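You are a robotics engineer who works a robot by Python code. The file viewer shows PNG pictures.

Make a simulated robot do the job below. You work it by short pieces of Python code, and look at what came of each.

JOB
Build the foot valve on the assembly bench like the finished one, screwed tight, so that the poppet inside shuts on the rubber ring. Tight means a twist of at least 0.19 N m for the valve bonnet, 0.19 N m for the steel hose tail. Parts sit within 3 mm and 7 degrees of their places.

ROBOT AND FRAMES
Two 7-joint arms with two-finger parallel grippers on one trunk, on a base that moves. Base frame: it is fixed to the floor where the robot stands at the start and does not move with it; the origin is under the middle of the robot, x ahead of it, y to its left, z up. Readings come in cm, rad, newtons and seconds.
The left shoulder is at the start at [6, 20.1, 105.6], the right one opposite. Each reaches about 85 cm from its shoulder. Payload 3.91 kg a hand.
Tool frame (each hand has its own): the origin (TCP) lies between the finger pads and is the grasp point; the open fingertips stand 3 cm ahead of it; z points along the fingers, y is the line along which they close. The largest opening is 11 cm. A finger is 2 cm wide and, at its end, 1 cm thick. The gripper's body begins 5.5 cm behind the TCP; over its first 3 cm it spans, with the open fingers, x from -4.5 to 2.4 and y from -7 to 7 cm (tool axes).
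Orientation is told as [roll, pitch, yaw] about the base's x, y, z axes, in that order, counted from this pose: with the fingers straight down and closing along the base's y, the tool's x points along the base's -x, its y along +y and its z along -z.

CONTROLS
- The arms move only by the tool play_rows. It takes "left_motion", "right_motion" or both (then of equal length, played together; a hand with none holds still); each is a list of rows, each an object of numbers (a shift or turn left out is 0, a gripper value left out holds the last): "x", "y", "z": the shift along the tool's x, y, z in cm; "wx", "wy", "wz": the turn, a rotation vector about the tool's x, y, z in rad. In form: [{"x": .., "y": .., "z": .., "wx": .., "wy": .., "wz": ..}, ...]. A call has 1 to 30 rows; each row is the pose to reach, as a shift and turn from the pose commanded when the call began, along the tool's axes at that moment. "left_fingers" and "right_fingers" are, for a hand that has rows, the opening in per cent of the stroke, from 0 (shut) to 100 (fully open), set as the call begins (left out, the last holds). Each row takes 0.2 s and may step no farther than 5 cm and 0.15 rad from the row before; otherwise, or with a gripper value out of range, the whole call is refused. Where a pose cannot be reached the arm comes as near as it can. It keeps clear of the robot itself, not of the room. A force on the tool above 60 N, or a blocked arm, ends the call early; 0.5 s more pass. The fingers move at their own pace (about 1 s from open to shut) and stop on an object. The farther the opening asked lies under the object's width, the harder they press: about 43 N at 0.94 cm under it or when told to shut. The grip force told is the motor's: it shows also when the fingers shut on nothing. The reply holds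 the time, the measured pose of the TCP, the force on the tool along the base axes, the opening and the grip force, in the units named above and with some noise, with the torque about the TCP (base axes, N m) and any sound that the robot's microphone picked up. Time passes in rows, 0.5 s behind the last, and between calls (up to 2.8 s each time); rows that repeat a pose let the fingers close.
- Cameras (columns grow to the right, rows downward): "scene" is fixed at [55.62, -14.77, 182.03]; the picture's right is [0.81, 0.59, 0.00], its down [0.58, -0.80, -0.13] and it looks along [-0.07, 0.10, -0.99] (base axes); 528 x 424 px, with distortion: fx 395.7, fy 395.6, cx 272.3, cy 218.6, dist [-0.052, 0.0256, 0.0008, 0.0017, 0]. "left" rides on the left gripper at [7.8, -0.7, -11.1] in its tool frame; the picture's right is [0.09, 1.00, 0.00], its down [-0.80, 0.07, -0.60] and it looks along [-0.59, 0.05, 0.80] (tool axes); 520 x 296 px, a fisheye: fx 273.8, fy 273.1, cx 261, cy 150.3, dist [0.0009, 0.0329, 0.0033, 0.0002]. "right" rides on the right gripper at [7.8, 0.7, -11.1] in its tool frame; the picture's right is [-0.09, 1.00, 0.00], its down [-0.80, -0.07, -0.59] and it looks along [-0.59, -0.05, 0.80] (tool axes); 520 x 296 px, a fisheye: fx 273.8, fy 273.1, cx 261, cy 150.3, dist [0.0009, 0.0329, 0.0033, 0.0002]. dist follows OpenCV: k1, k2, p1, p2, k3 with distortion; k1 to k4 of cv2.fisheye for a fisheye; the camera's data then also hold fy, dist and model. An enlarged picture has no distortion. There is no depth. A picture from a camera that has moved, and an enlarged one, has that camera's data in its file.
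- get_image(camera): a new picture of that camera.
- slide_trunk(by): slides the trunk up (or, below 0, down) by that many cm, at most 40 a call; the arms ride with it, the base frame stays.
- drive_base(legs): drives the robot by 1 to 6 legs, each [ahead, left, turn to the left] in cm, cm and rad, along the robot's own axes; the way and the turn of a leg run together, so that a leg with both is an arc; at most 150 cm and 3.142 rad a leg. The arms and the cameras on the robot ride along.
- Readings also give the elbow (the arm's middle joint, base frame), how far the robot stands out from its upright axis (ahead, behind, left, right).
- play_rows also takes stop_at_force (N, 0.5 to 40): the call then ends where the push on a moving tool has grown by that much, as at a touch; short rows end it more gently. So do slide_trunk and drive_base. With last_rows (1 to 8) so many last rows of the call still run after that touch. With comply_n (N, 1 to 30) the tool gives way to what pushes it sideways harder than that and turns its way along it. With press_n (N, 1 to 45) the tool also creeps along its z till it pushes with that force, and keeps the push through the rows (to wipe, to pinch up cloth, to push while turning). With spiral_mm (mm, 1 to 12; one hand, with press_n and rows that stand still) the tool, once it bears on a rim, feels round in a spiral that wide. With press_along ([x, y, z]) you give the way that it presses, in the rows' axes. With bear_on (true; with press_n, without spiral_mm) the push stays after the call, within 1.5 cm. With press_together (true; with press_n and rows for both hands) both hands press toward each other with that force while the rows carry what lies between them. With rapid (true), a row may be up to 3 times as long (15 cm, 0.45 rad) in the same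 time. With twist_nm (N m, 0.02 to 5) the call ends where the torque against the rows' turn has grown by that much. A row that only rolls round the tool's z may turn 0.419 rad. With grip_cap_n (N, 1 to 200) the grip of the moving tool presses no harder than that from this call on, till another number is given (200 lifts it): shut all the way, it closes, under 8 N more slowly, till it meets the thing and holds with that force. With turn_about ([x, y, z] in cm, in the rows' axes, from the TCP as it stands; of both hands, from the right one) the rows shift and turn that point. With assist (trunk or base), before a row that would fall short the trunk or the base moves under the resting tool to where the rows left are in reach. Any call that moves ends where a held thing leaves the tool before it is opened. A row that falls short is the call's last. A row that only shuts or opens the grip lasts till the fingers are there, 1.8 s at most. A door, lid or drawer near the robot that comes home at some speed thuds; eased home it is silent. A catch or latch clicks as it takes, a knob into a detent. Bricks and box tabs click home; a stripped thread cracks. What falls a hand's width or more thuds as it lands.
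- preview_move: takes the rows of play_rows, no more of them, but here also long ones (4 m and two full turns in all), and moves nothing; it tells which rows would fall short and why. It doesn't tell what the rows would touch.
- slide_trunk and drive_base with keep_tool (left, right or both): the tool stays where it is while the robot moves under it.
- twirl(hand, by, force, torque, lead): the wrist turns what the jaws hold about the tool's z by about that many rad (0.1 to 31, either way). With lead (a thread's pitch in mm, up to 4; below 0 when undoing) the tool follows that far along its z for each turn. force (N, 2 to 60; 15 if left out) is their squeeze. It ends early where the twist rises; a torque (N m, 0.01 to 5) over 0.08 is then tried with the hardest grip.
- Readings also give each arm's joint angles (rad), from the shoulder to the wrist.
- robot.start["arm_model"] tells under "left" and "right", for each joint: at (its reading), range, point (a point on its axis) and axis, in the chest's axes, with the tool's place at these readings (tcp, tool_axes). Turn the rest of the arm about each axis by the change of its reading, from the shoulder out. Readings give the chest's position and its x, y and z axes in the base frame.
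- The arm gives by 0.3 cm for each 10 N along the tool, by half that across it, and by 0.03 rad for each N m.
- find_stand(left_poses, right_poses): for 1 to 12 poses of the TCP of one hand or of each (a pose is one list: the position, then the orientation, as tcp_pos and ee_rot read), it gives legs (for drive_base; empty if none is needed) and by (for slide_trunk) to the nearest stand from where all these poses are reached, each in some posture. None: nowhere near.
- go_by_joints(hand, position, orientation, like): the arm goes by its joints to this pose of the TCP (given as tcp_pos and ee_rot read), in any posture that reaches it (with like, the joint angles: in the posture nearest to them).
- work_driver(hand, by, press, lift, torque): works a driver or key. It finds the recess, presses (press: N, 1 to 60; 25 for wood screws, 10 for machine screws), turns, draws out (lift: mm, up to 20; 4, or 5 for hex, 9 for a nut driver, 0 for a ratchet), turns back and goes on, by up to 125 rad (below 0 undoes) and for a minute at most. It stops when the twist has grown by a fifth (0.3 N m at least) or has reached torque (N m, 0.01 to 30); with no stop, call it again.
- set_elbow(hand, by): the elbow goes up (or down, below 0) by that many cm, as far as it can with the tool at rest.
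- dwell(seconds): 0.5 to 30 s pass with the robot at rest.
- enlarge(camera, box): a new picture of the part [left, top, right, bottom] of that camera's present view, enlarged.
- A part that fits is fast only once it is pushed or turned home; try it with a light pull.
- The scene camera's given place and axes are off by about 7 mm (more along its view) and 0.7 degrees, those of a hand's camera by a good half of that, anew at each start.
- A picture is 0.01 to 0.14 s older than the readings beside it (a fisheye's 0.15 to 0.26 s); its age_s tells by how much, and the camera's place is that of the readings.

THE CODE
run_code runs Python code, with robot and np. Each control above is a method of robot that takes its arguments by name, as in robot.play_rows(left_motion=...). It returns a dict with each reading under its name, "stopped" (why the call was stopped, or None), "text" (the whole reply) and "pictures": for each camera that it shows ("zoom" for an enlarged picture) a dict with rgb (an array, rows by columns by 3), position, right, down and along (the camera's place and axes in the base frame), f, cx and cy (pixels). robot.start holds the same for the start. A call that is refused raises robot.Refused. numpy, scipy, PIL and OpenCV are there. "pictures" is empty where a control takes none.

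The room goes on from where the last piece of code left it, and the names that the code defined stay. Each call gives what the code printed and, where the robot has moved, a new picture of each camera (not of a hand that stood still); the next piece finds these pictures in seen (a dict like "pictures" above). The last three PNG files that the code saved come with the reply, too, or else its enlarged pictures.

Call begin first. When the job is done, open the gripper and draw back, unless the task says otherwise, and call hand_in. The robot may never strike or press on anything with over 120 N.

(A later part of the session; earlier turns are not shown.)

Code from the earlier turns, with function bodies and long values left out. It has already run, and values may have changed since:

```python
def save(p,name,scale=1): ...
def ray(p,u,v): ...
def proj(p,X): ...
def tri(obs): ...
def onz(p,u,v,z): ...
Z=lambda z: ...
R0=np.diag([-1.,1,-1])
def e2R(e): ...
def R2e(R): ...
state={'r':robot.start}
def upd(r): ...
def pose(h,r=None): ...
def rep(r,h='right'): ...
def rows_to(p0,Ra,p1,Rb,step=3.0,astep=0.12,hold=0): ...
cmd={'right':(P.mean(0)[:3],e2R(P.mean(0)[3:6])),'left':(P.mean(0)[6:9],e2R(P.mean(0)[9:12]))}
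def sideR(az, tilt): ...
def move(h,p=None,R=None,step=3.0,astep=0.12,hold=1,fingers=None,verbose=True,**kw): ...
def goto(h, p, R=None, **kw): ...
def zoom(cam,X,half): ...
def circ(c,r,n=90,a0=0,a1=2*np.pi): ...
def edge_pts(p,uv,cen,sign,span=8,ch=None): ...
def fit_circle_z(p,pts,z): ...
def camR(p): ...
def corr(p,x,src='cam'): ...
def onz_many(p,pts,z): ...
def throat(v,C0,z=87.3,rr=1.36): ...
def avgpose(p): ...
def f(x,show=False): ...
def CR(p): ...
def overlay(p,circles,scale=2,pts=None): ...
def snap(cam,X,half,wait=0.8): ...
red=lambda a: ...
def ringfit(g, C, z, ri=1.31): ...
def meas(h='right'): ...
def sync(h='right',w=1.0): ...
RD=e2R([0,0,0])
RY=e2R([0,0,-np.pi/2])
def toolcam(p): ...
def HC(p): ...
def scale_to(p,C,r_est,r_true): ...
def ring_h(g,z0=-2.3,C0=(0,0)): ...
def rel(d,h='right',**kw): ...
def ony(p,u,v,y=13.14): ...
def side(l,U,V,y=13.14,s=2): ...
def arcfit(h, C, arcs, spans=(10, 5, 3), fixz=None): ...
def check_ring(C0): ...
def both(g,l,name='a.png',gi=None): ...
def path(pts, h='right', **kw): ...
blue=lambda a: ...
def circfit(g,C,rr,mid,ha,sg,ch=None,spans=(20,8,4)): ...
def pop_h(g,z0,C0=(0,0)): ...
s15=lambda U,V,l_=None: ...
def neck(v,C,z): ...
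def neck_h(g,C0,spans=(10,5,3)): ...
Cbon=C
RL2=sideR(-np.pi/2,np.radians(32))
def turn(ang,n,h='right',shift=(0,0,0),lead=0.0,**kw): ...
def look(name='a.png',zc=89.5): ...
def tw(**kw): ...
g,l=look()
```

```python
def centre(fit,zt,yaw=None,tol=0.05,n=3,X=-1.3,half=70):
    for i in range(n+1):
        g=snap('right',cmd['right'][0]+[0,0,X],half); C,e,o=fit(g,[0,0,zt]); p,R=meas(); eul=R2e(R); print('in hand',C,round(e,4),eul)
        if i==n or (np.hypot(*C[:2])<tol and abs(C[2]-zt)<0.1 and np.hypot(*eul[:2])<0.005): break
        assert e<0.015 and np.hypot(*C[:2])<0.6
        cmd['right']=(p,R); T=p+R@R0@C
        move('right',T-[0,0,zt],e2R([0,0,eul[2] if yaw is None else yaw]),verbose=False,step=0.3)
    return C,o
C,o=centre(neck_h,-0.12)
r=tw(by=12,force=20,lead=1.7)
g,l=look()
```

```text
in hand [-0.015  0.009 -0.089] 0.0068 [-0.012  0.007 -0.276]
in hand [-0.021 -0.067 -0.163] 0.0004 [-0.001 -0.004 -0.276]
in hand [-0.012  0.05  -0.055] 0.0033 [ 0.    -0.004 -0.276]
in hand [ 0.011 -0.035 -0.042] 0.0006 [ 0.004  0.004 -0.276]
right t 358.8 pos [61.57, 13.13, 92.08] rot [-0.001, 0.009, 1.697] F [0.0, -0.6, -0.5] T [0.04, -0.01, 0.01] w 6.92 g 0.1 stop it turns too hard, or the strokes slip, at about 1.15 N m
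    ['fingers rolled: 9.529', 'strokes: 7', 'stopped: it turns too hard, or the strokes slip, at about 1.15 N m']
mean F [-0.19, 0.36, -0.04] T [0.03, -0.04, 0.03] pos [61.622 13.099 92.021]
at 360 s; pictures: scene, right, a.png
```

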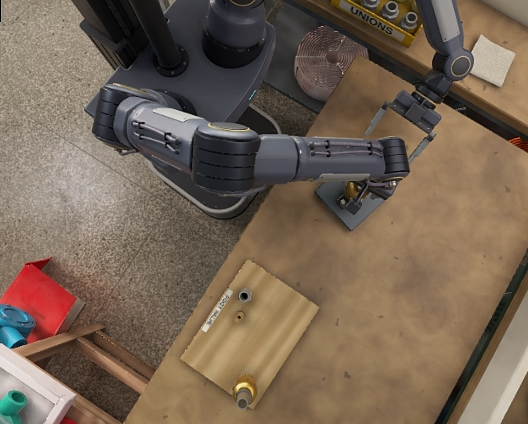

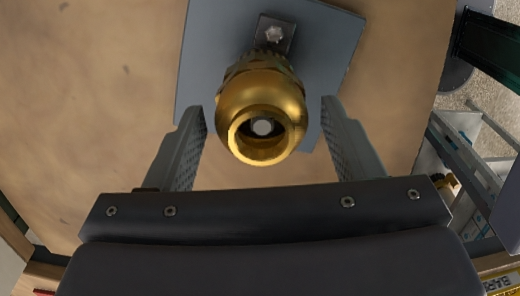

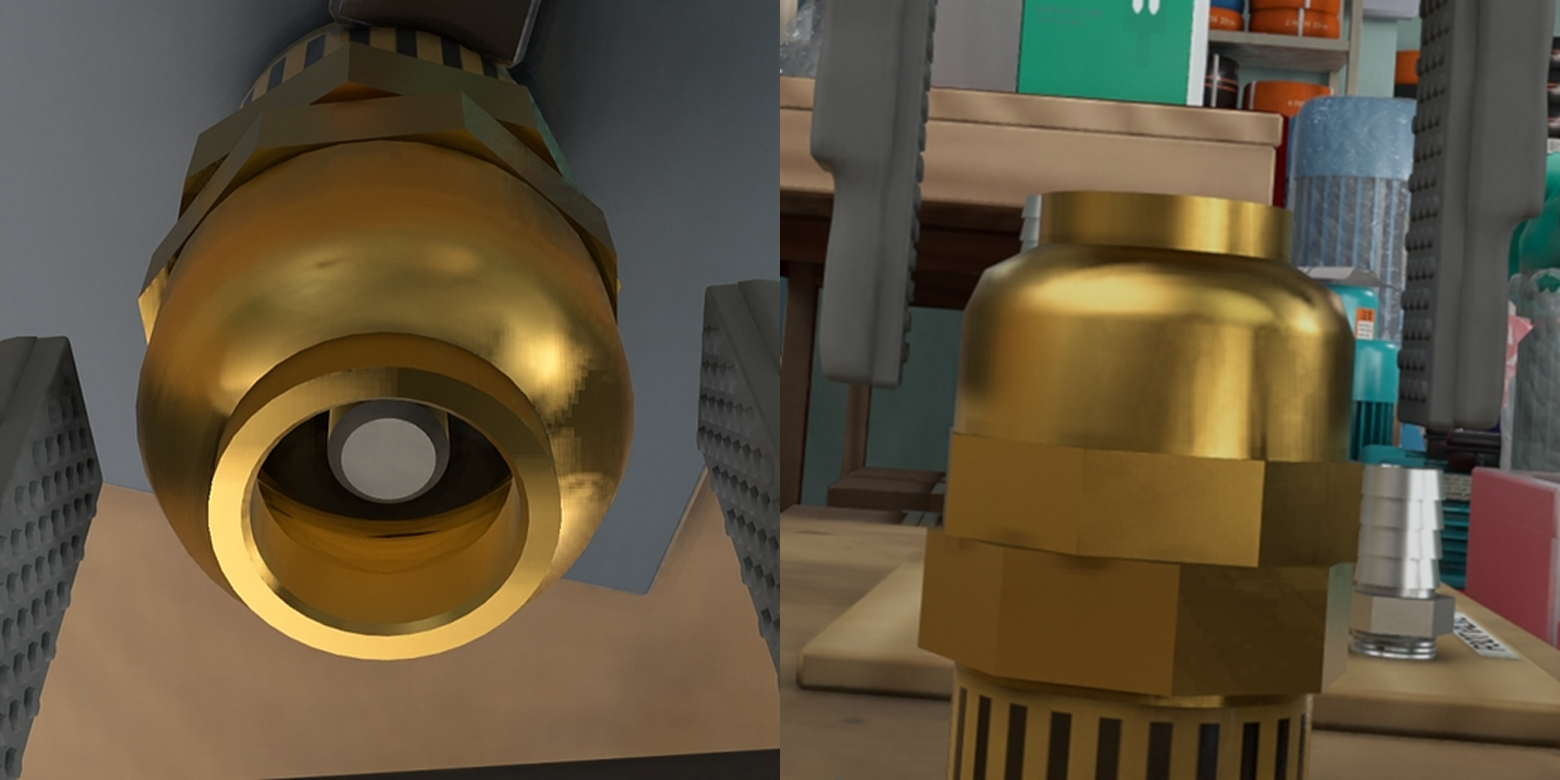

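```python
print(r['text'])
l_before=l
C,o=centre(neck_h,-0.12,n=2,tol=0.06)
r=rel([0,0,0],fingers=0,hold=8,grip_cap_n=40)
print('T0',r['right_wrist_torque'])
for i in range(8):
    r=turn(0.008,3)
    if abs(r['right_wrist_torque'][2])>0.35: break
g,l=look()
```

```text
clock: 358.8
left_tcp_pos: [61.84, 27.75, 90.43]
left_ee_rot: [0.003, -1.014, -1.571]
left_contact_force: [0.1, 0.2, 0.0]
left_mean force: [-0.01, 0.05, 0.0]
left_wrist_torque: [0.02, 0.01, -0.05]
left_width: 11.0
left_gripper_force: 0.1
left_joint angles: [0.532, 0.934, 0.419, 1.419, 0.361, 1.035, -2.033]
left_elbow: [37.51, 52.32, 119.87]
right_tcp_pos: [61.57, 13.13, 92.08]
right_ee_rot: [-0.001, 0.009, 1.697]
right_contact_force: [0.0, -0.6, -0.5]
right_mean force: [-0.25, 0.37, -0.22]
right_wrist_torque: [0.04, -0.01, 0.01]
right_width: 6.92
right_gripper_force: 0.1
right_joint angles: [-0.314, 0.991, 0.223, 1.272, -0.567, 1.126, -0.935]
right_elbow: [41.04, -5.83, 126.1]
trunk travel left (down, up): [-50.2, 8.8]
robot x, y, heading: [8.02, 12.24, -0.002]
stands out: [60.8, 28.7, 47.6, 29.0]
chest position: [8.3, 12.29, 105.73]
chest axes: [[1.0, -0.0001, -0.0026], [0.0001, 1.0, -0.0009], [0.0026, 0.0009, 1.0]]
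fingers rolled: 9.529
strokes: 7
stopped: it turns too hard, or the strokes slip, at about 1.15 N m
in hand [-0.063 -0.056 -0.326] 0.0038 [-0.     0.009  1.697]
in hand [ 0.062  0.033 -0.092] 0.0036 [-0.002 -0.004  1.698]
in hand [ 0.049  0.059 -0.119] 0.0039 [-0.002 -0.004  1.698]
right t 365.6 pos [61.59, 13.19, 91.84] rot [0.003, -0.001, 1.696] F [-1.6, 0.2, -0.1] T [0.01, -0.05, 0.0] w 5.41 g 42.8 stop None
T0 [0.01, -0.05, 0.0]
right t 366.3 pos [61.59, 13.19, 91.84] rot [0.003, -0.001, 1.696] F [-2.8, 0.9, 0.1] T [0.02, -0.06, 0.2] w 5.41 g 42.6 stop None
    ["right joints allow a turn about the tool's z of: [4.712, -2.269]"]
right t 367.1 pos [61.59, 13.19, 91.84] rot [0.001, -0.001, 1.693] F [-0.3, 2.0, -0.2] T [0.07, -0.06, 0.34] w 5.41 g 43.1 stop None
    ["right joints allow a turn about the tool's z of: [4.712, -2.269]"]
right t 367.7 pos [61.59, 13.19, 91.84] rot [0.002, -0.002, 1.687] F [1.4, 1.9, -0.3] T [0.02, -0.04, 0.33] w 5.41 g 42.7 stop None
    ["right joints allow a turn about the tool's z of: [4.712, -2.269]"]
right t 368.4 pos [61.59, 13.19, 91.84] rot [0.0, -0.001, 1.68] F [1.6, 2.9, -1.1] T [0.02, 0.0, 0.36] w 5.41 g 42.8 stop None
    ["right joints allow a turn about the tool's z of: [4.712, -2.269]"]
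mean F [2.05, 1.43, 0.07] T [0.01, -0.03, 0.35] pos [61.734 13.191 91.783]
at 369 s; pictures: scene, right, a.png
```

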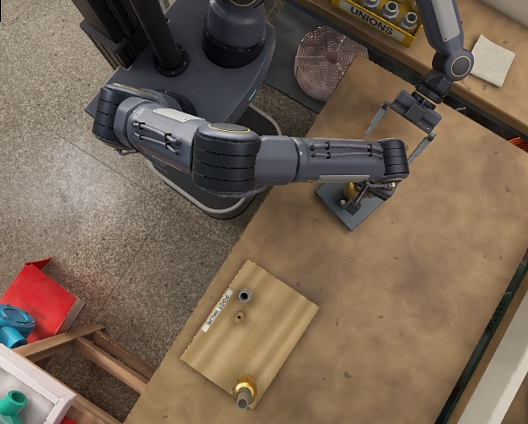

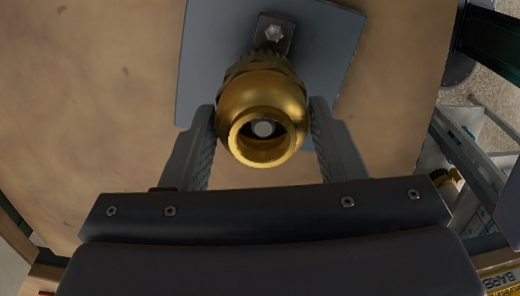

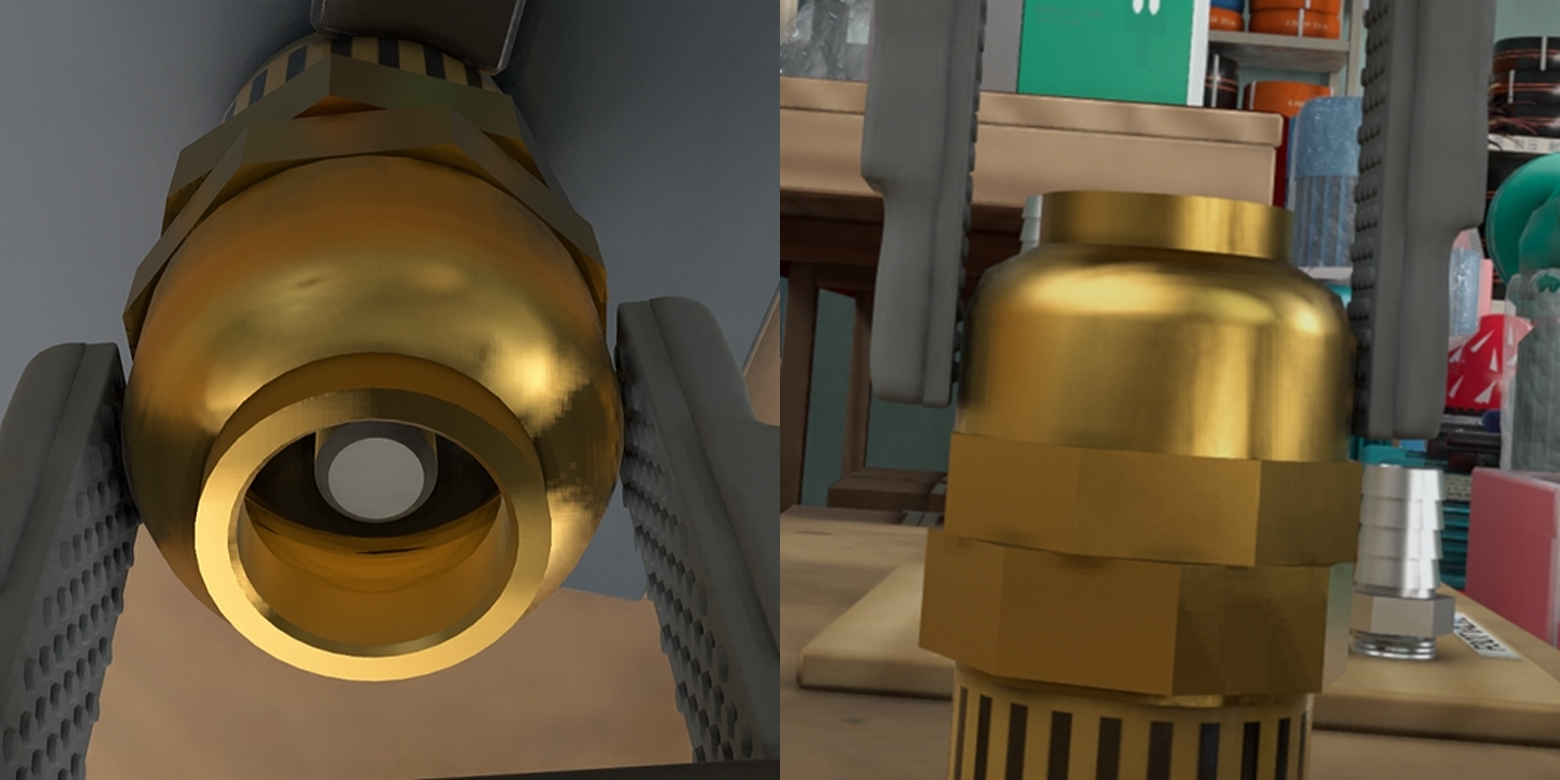

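```python
def tq(n=4):
    T=[]
    for i in range(n):
        r=upd(robot.dwell(seconds=0.5)); T.append(r['right_wrist_torque'][2])
    return np.mean(T)
def extra(r): return [s for s in r['text'].split('\n') if not s.startswith(('left_','right_','clock','trunk','robot x','stands','chest','right joints'))]
print(tq())
for i in range(8):
    r=upd(robot.play_rows(right_motion=[dict(wz=0.005*(k+1)) for k in range(3)])); cmd['right']=pose('right')
    t=tq(3); print(r['right_ee_rot'],r['right_wrist_torque'],round(t,3),r['right_contact_force'],extra(r))
    if t>0.45: break
g,l=look()
```

```text
0.33999999999999997
[0.001, -0.002, 1.659] [0.01, -0.04, 0.36] 0.323 [2.0, 1.1, 0.6] []
[0.003, -0.001, 1.648] [-0.05, -0.03, 0.38] 0.347 [1.2, 2.9, 0.2] []
[0.001, -0.003, 1.646] [0.04, -0.02, 0.83] 0.803 [1.6, 1.4, 0.3] []
mean F [2.85, 1.0, -0.01] T [0.0, -0.04, 0.83] pos [61.691 13.166 91.845]
at 379 s; pictures: scene, a.png
```

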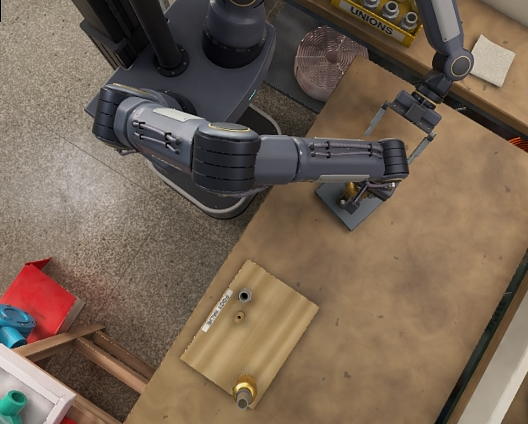

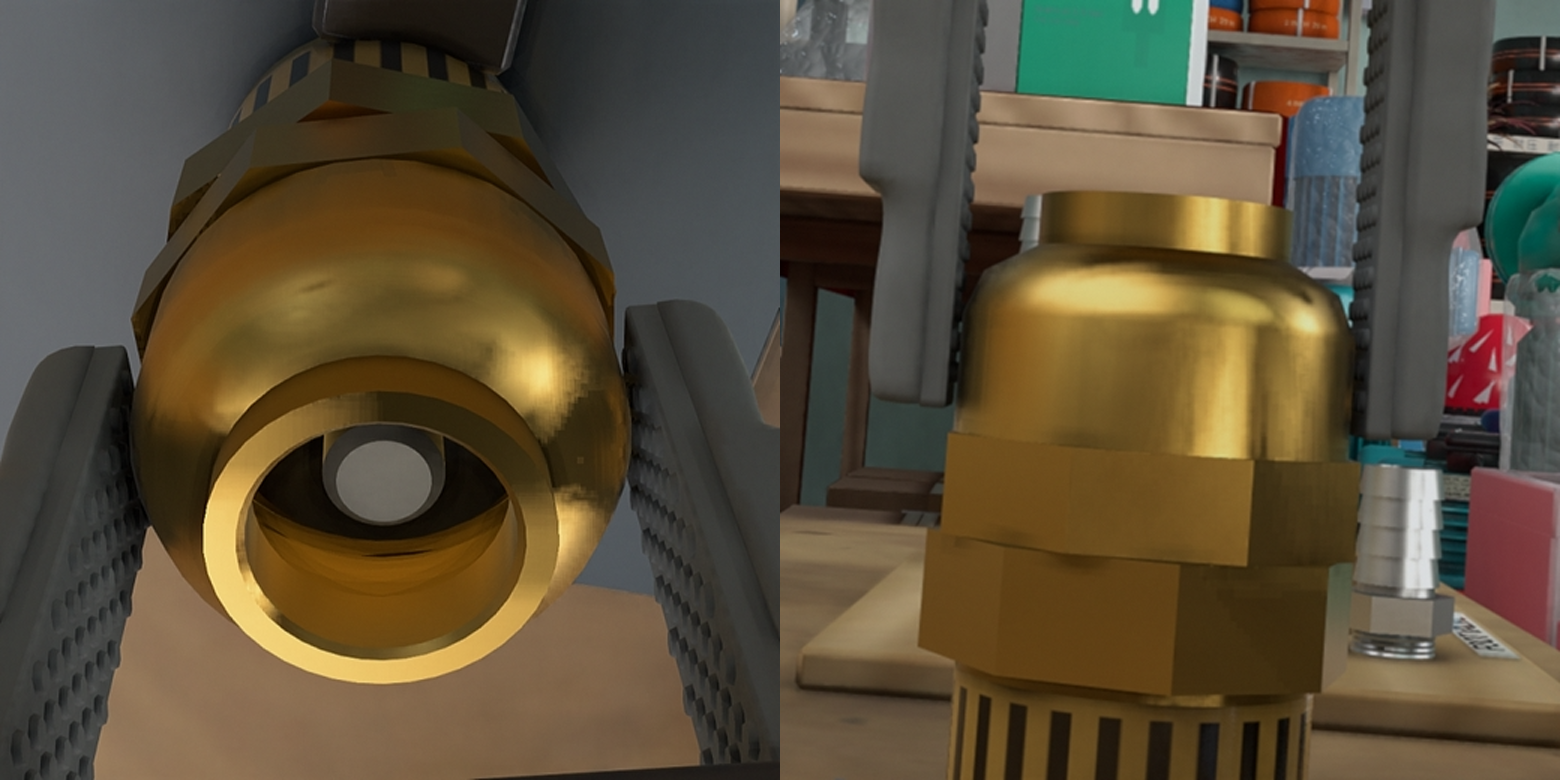

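```python
r=rel([0,0,0],fingers=65,hold=5); print(extra(r))
sync()
r=rel([0,0,6],step=0.8)
l=zoom('left',[61.7,13.1,89.5],50); Lbon=l
r=move('right',[61.7,13.1,104],RD,step=2,verbose=False)
r=move('right',[55,-22,104],RD,step=3,verbose=False,fingers=45)
sync(w=0.7)
TV=[]
for p,R in (([54.7,-23.9,100],RD),([54.7,-23.9,95],RY),([54.7,-23.9,93],RD)):
    r=move('right',p,R,step=1.5); assert not r['stopped']
    TV.append(CR(snap('right',[54.7,-23.9,85],45)))
save(np.hstack([v['rgb'] for v in TV]),'a.png'); save(l['rgb'][::-1,::-1],'b.png',1.5)
```

```text
right t 380.5 pos [61.6, 13.21, 91.86] rot [0.001, -0.003, 1.619] F [0.4, -0.3, -0.3] T [0.02, 0.01, -0.01] w 7.12 g 0.1 stop None
[]
right t 382.6 pos [61.84, 13.26, 97.85] rot [0.001, -0.003, 1.619] F [-0.2, 0.6, -0.6] T [0.02, 0.02, 0.02] w 7.12 g 0.0 stop None
right t 390.4 pos [54.63, -23.83, 99.99] rot [-0.001, -0.004, -0.002] F [-0.1, 0.4, 0.7] T [0.0, 0.01, 0.0] w 4.92 g 0.0 stop None
right t 394.6 pos [54.67, -23.84, 94.98] rot [0.002, 0.005, -1.571] F [-0.1, 0.5, -0.5] T [0.02, -0.01, 0.03] w 4.92 g 0.0 stop None
right t 398.6 pos [54.69, -23.88, 92.97] rot [0.005, 0.0, 0.006] F [0.5, 0.7, -0.3] T [-0.01, 0.0, -0.02] w 4.92 g 0.1 stop None
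at 399 s; pictures: scene, right, a.png, b.png
```

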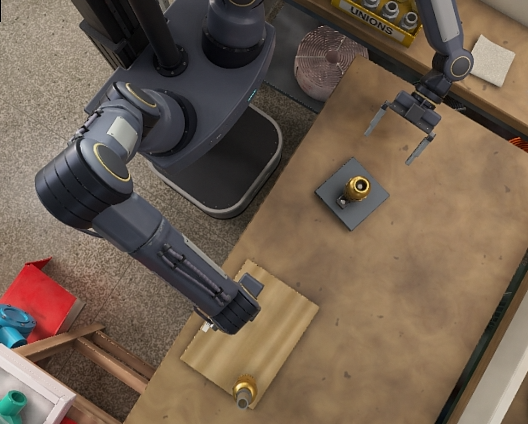

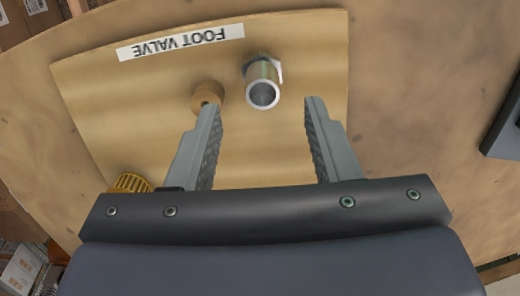

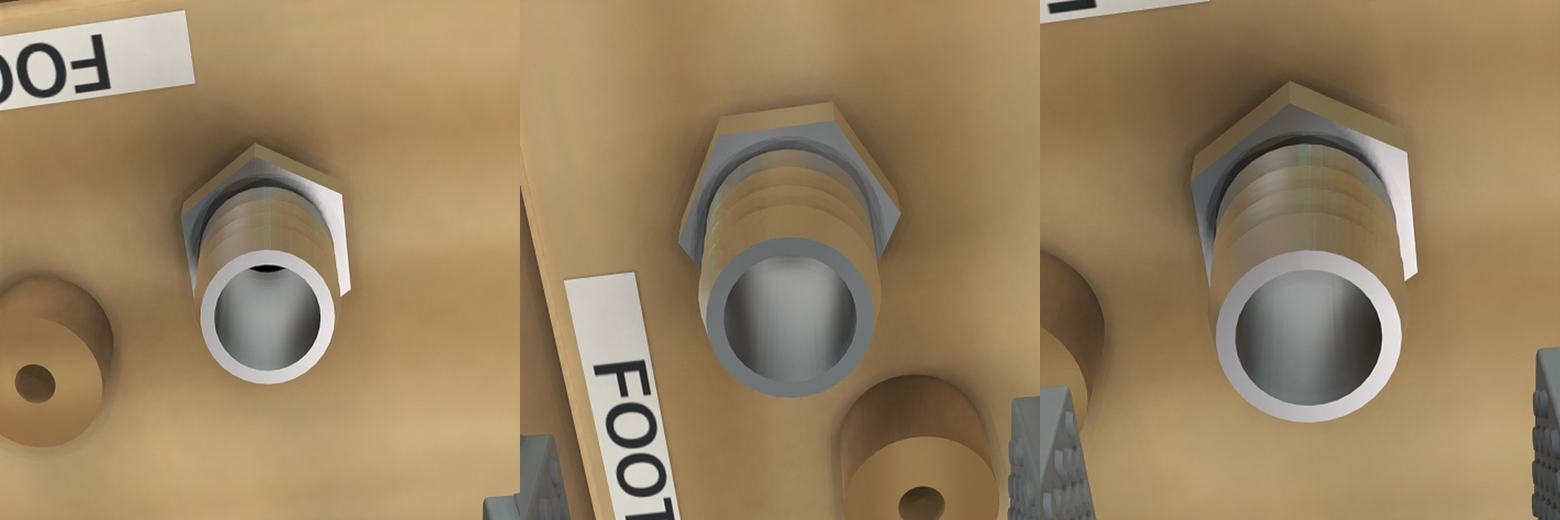

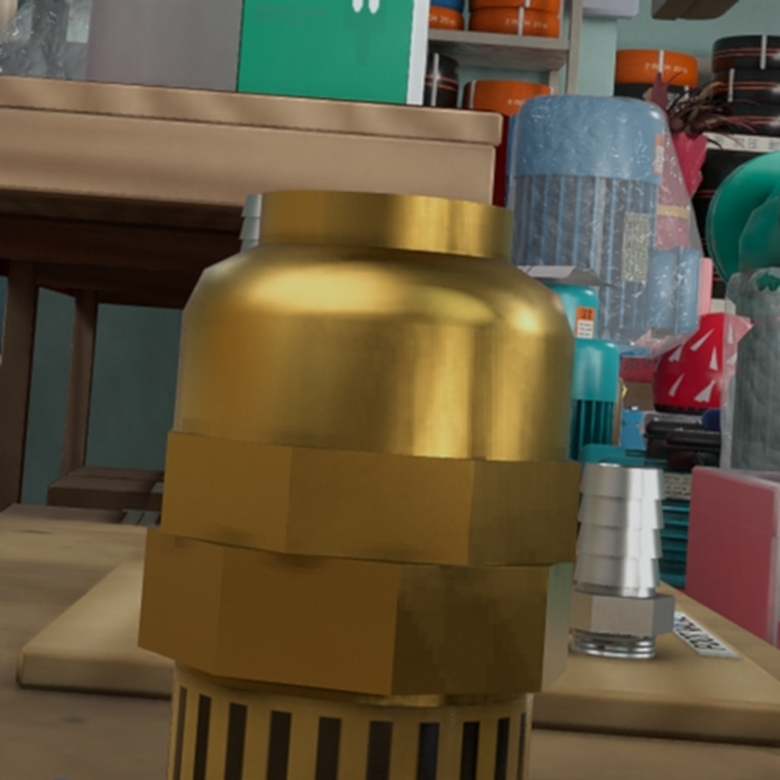

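```python
ob=[[(201,317),(335,317),(268,250),(268,384)],[(186,318),(354,318),(270,238),(270,397)],[(176,337),(361,337),(269,251),(269,422)]]
for z in (86.6,86.9,87.2): print(z,[fit_circle_z(v,o,z)[0] for v,o in zip(TV,ob)])
print('hex top',tri([(TV[0],342,195),(TV[1],313,120),(TV[2],367,152)]))
for nm,q in dict(top=(622,466),hex_top=(618,592),hex_bot=(616,629),bot=(615,652)).items(): print(nm,side(Lbon,*q,y=-23.9,s=1.5))
print('neck top',(side(Lbon,263,195,s=1.5)+side(Lbon,513,211,s=1.5))/2)
```

```text
86.6 [array([ 54.938, -23.836,   1.203]), array([ 54.742, -23.953,   1.198]), array([ 54.907, -23.931,   1.195])]
86.9 [array([ 54.837, -23.828,   1.188]), array([ 54.75 , -23.832,   1.18 ]), array([ 54.767, -23.923,   1.174])]
87.2 [array([ 54.736, -23.821,   1.174]), array([ 54.758, -23.71 ,   1.161]), array([ 54.627, -23.915,   1.154])]
hex top (array([ 55.031, -22.446,  80.043]), array([0.481, 0.812, 0.336]))
top [ 54.728 -23.9    86.877]
hex_top [ 54.612 -23.9    82.981]
hex_bot [ 54.604 -23.9    81.842]
bot [ 54.591 -23.9    81.136]
neck top [61.839 13.14  91.906]
at 399 s; pictures: none, as the robot has not moved
```

```python
tarcs=[(0,1.175,np.pi,3.1,0),(0,0.925,np.pi,3.1,0)]
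def tail_h(g,C0,spans=(12,6,3)):
    h=HC(g); C,e,pts=arcfit(h,C0,tarcs,spans=spans); return C,e,overlay(h,[(C,1.175),(C,0.925),(C+[0,0,-3.9],1.6,'red')],pts=pts)
sync(w=0.7)
r=move('right',[54.77,-23.87,91],RD,step=1,fingers=40,hold=2,verbose=False)
g=snap('right',[54.77,-23.87,86],60); C,e,o=tail_h(g,[0,0,-4.1]); print(C,e,meas()[0])
assert e<0.02 and np.hypot(*C[:2])<0.3
r=rel([C[0],C[1],C[2]-0.4],step=0.4,stop_at_force=3)
C,o=centre(tail_h,0.4,X=-0.5,half=60,tol=0.05)
save(o,'a.png')
```

```text
[-0.119 -0.064 -4.087] 0.0035693531073497375 [ 54.784 -23.767  91.054]
right t 404.2 pos [54.61, -23.86, 86.45] rot [-0.001, -0.003, 0.0] F [-0.4, 0.9, 0.0] T [0.01, 0.02, 0.01] w 4.4 g 0.1 stop None
in hand [0.097 0.066 0.382] 0.003 [-0.001 -0.004 -0.001]
in hand [-0.098 -0.024  0.407] 0.0031 [-0.006  0.003 -0.001]
in hand [-0.004 -0.034  0.361] 0.0029 [-0.    -0.002 -0.   ]
at 408 s; pictures: scene, right, a.png
```

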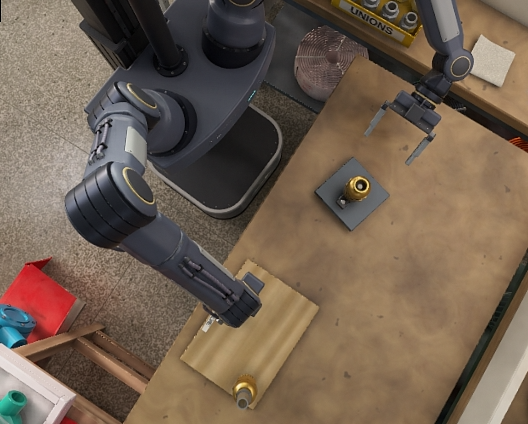

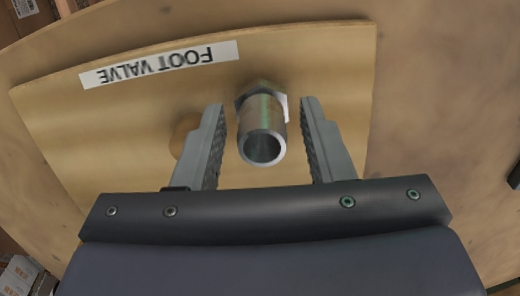

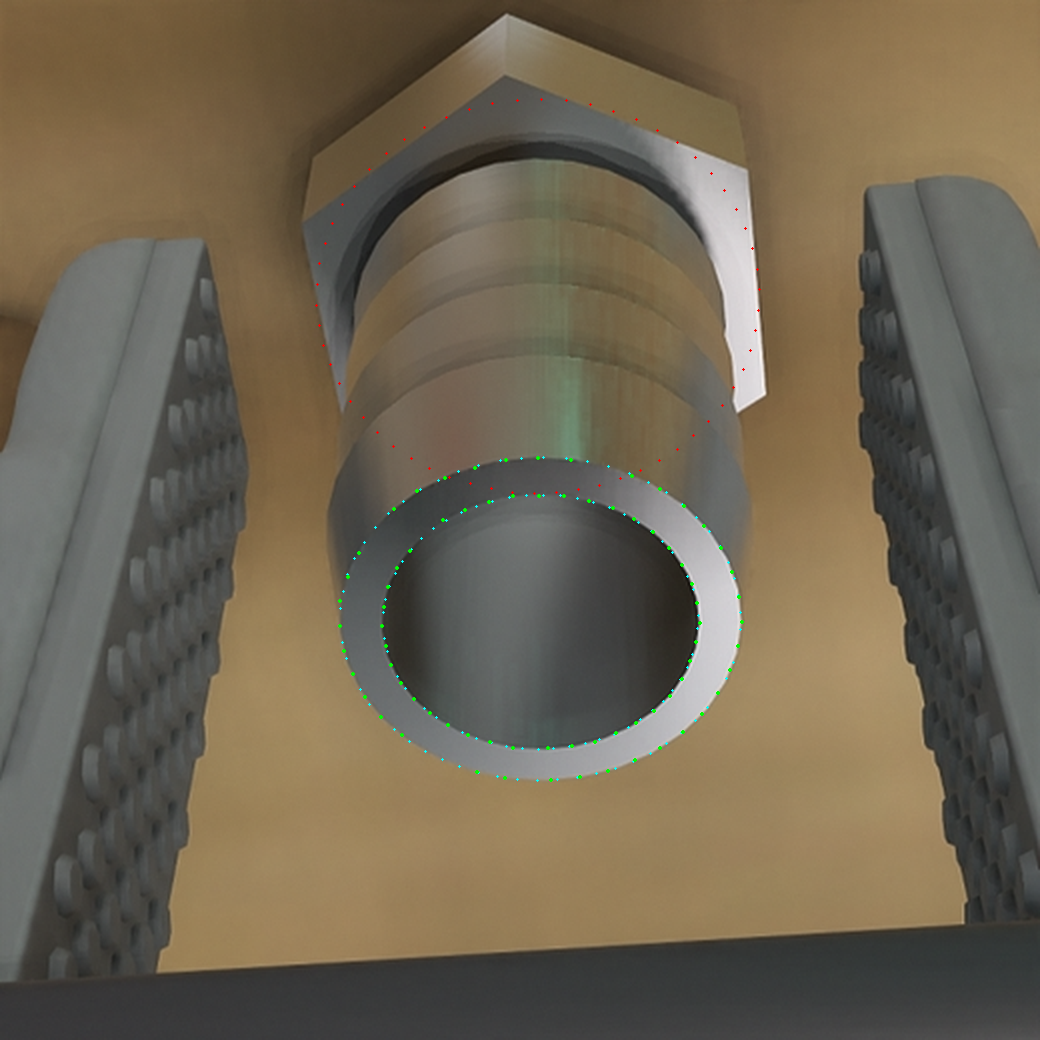

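```python
r=rel([0,0,0],fingers=0,hold=8,grip_cap_n=25)
r=rel([0,0,3],step=0.4)
g=snap('right',cmd['right'][0]+[0,0,-0.5],60); Ct,e,o=tail_h(g,[0,0,0.36]); print(Ct,e,state['r']['right_mean force'])
assert 2.2<state['r']['right_width']<3.0
sync(w=0.7)
r=move('right',[54.8,-23.8,104],RD,step=1.5,verbose=False)
cmd['left']=pose('left')
r=move('left',[61.7,27.7,94],RL2,step=1,astep=0.05)
r=move('right',[61.7,13.14,104],RD,step=2,verbose=False)
sync(w=0.7)
r=move('right',[61.7,13.14,98.6],RD,step=0.7,stop_at_force=3)
g=snap('right',[61.7,13.1,94],70); l=zoom('left',[61.7,13.1,93.5],45)
both(g,l); print(tail_h(g,Ct)[:2], meas()[0],R2e(meas()[1]))
```

```text
right t 410.4 pos [54.65, -23.87, 86.58] rot [0.005, -0.003, -0.001] F [-0.1, -0.6, 0.1] T [-0.02, 0.03, 0.01] w 2.55 g 25.4 stop None
right t 412.4 pos [54.67, -23.78, 89.51] rot [0.005, -0.005, -0.001] F [0.5, 0.2, -1.2] T [0.0, -0.01, 0.02] w 2.55 g 25.0 stop None
[0.028 0.004 0.422] 0.002997532768478195 [-0.25, -0.13, -1.3]
left t 416.8 pos [61.66, 27.77, 94.04] rot [0.002, -1.012, -1.573] F [-0.3, 0.7, 0.1] T [-0.01, 0.01, 0.01] w 11.0 g 0.1 stop None
right t 424.2 pos [61.49, 13.0, 98.44] rot [-0.001, 0.003, 0.0] F [-0.7, -0.1, -1.7] T [0.01, 0.0, 0.0] w 2.55 g 25.6 stop None
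(array([0.035, 0.001, 0.409]), np.float64(0.0035587646664765327)) [61.543 13.014 98.638] [-0.     0.003 -0.001]
at 425 s; pictures: scene, right, left, a.png
```

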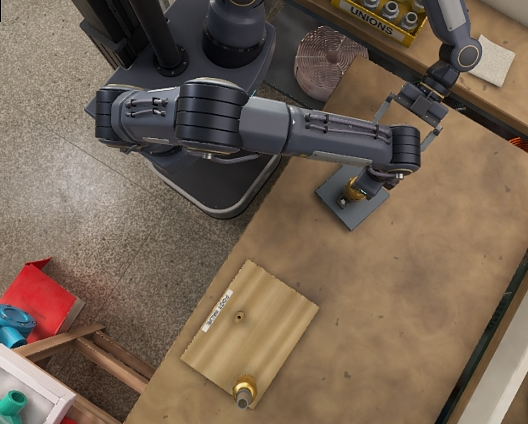

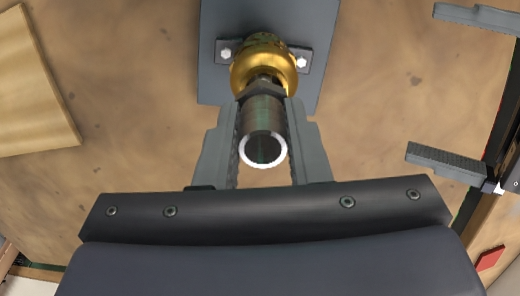

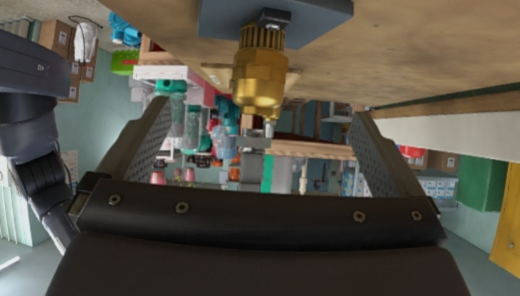

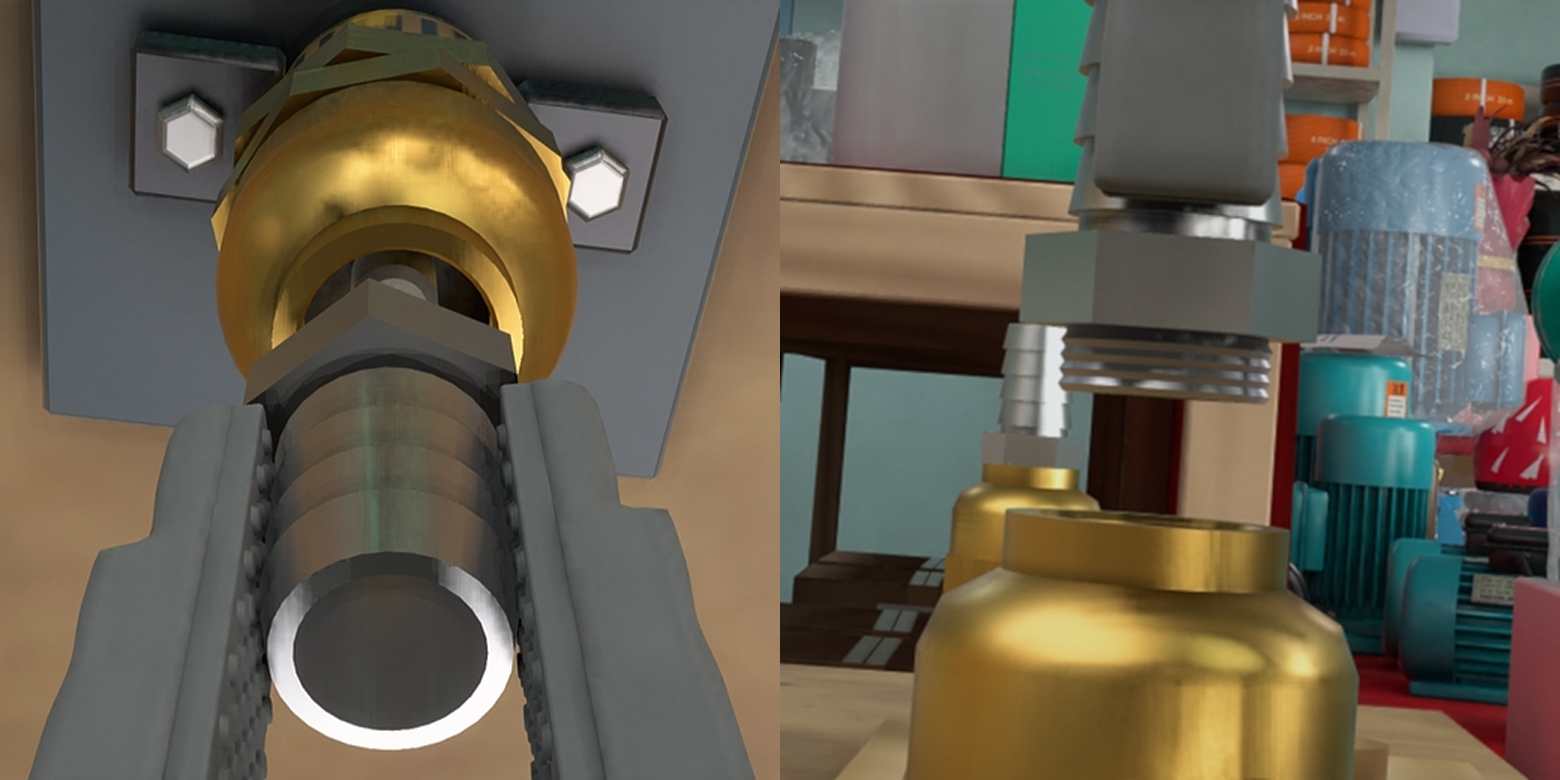

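```python
def mid(l,A,Bq,y=13.14):
    a,b=side(l,A[0]-780,A[1],y,1.5),side(l,Bq[0]-780,Bq[1],y,1.5); return (a+b)/2,round(np.linalg.norm(a-b),3)
print('thread',mid(l,(1060,375),(1270,388)),'hex',mid(l,(1023,280),(1320,298)),'neck',mid(l,(1005,535),(1289,553)),'barb',mid(l,(1080,68),(1293,80)))
h=HC(g); narcs2=[(0,1.725,np.pi,1.5,0),(0,1.38,np.pi,1.3,0)]
C,e,pts=arcfit(h,[0.17,0.12,-6.9],narcs2[:1],spans=(8,4,3)); print(C,e)
o1=overlay(h,[(C,1.725)],pts=pts)
assert e<0.015
r=rel([C[0]-Ct[0],C[1]-Ct[1],-1.2],step=0.25,stop_at_force=3)
g=snap('right',[61.7,13.1,93.5],70); l=zoom('left',[61.7,13.1,93],45)
h=HC(g); C,e,pts=arcfit(h,[0.03,0,C[2]+1.2],[(0,1.725,np.pi,1.2,0)],spans=(8,4,3)); print(C,e)
both(g,l,gi=overlay(h,[(C,1.725)],pts=pts)); save(o1,'b.png',0.75)
```

```text
thread (array([61.722, 13.14 , 93.506]), np.float64(2.577)) hex (array([61.726, 13.14 , 94.643]), np.float64(3.656)) neck (array([61.803, 13.14 , 91.52 ]), np.float64(3.467)) barb (array([61.727, 13.14 , 97.313]), np.float64(2.64))
[ 0.155  0.14  -6.845] 0.0025288943590343615
right t 426.4 pos [61.66, 13.2, 97.33] rot [-0.001, 0.003, 0.0] F [0.0, -0.5, -1.4] T [-0.02, -0.02, 0.0] w 2.55 g 25.5 stop None
[-0.069 -0.024 -5.319] 0.006597019480123478
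at 427 s; pictures: scene, right, a.png, b.png
```

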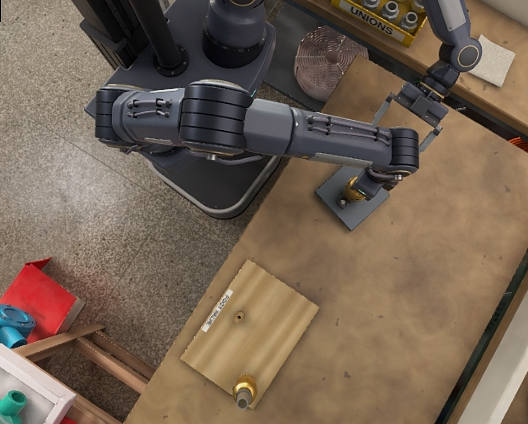

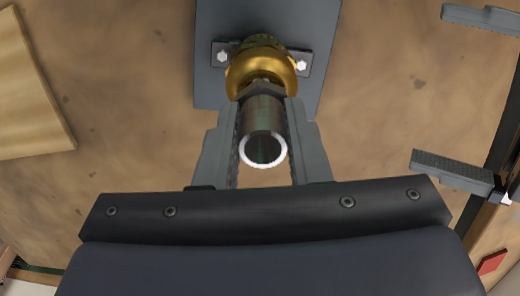

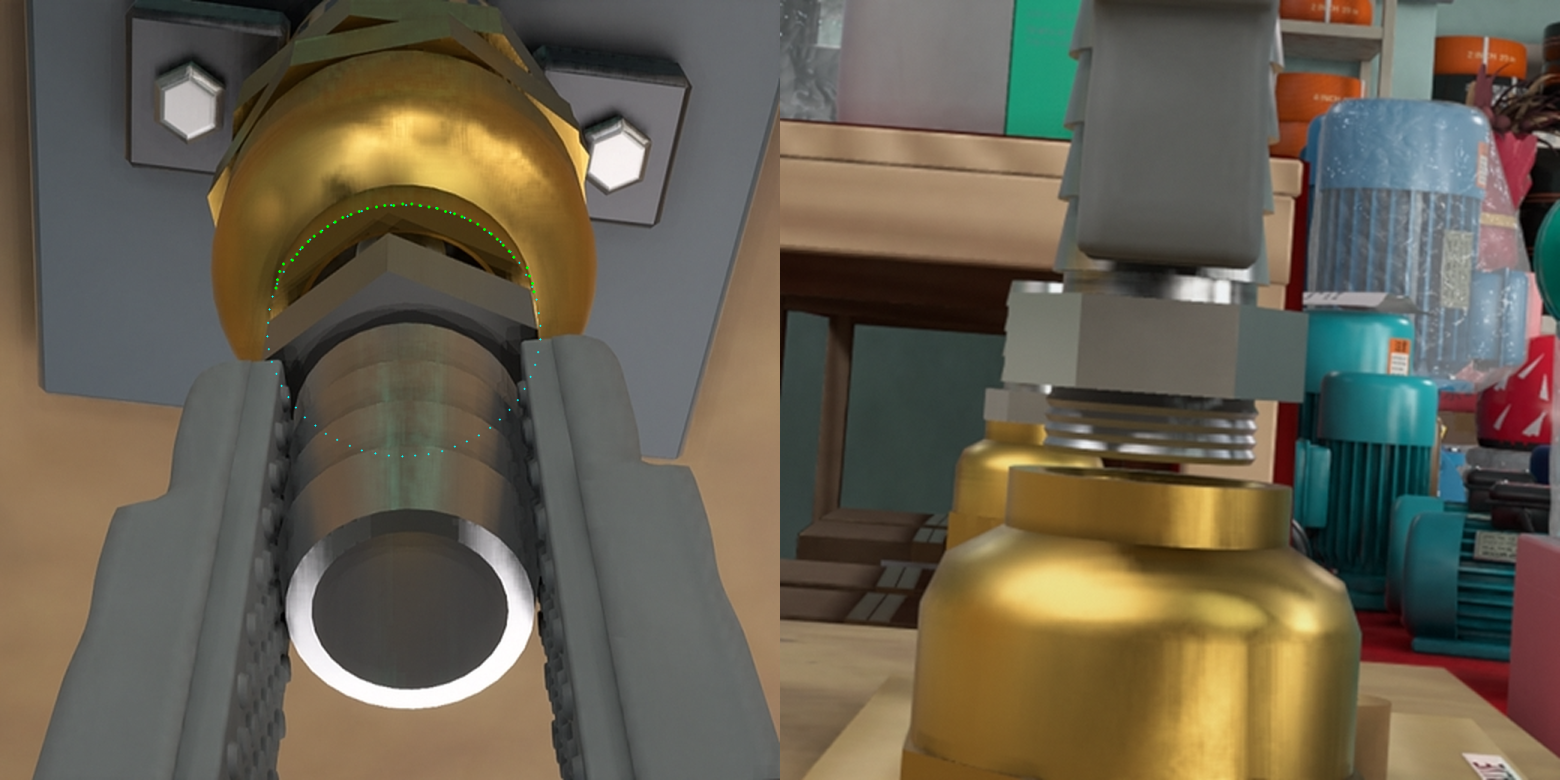

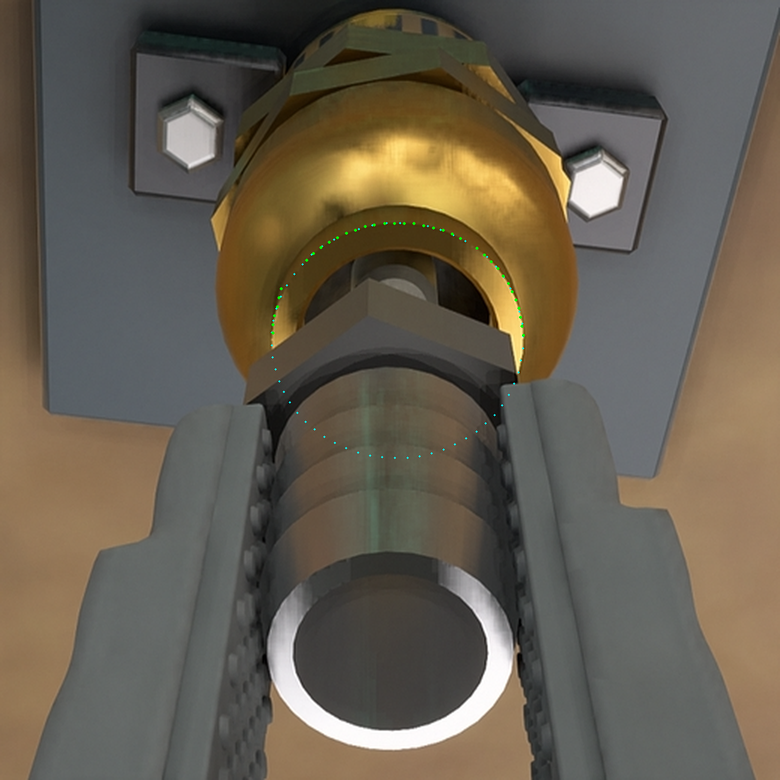

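```python
r=path([[-0.03,-0.02,0]]*2+[[-0.03,-0.02,-0.05*i] for i in range(1,21)],stop_at_force=3)
g,l=look(zc=93)
```

```text
right t 430.5 pos [61.5, 13.12, 96.88] rot [-0.001, 0.003, 0.0] F [-2.1, -0.5, -0.8] T [-0.07, 0.05, -0.01] w 2.55 g 25.6 stop stopped in row 14 (right hand): the force on the tool changed by as much as was asked; the commanded pose now lies on the row's line, as far along as the tool got
mean F [-1.26, -1.08, -0.89] T [-0.02, 0.0, 0.02] pos [61.577 13.157 96.893]
at 431 s; pictures: scene, right, a.png
```

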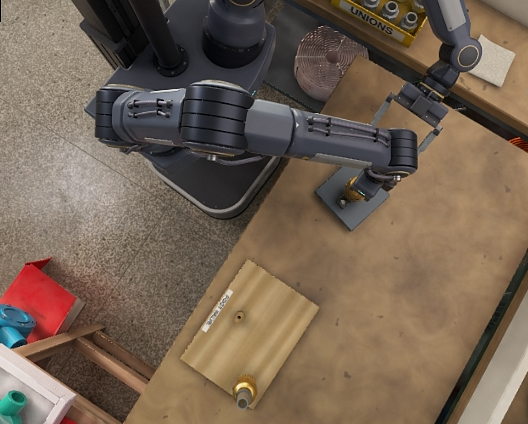

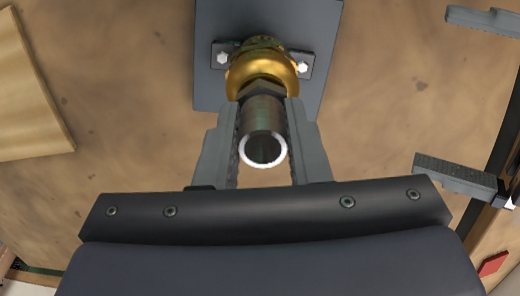

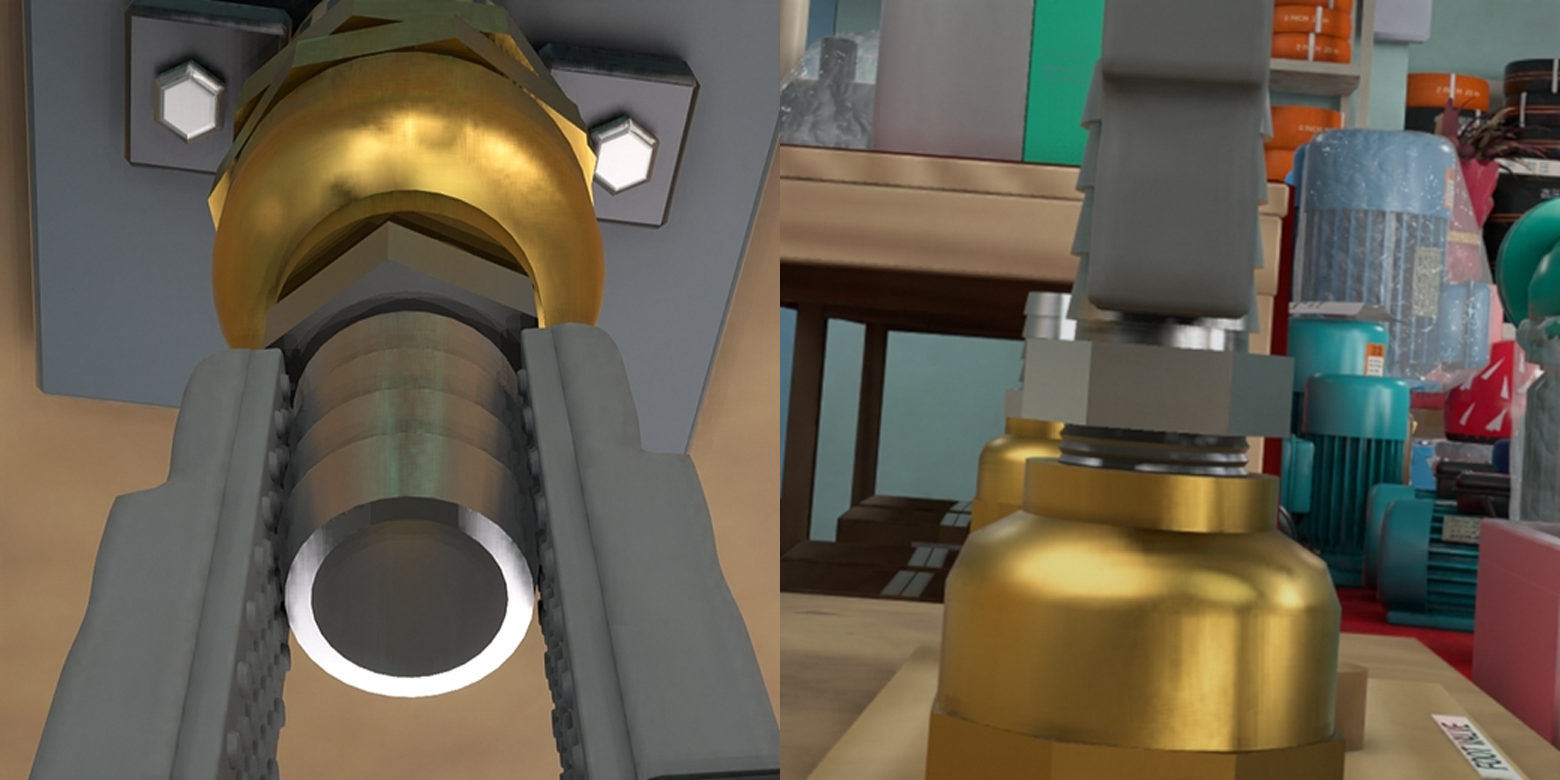

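```python
r=turn(1.9,19,press_n=5,twist_nm=0.15)
g,l=look(zc=93)
```

```text
right t 435.6 pos [61.76, 13.24, 96.68] rot [0.0, 0.002, -1.899] F [4.4, 0.9, 2.8] T [0.01, 0.06, 0.04] w 2.55 g 25.3 stop None
    ["right joints allow a turn about the tool's z of: [1.222, -5.934]"]
mean F [3.35, 1.06, 3.29] T [0.03, 0.08, 0.05] pos [61.8   13.287 96.81 ]
at 436 s; pictures: scene, right, a.png
```

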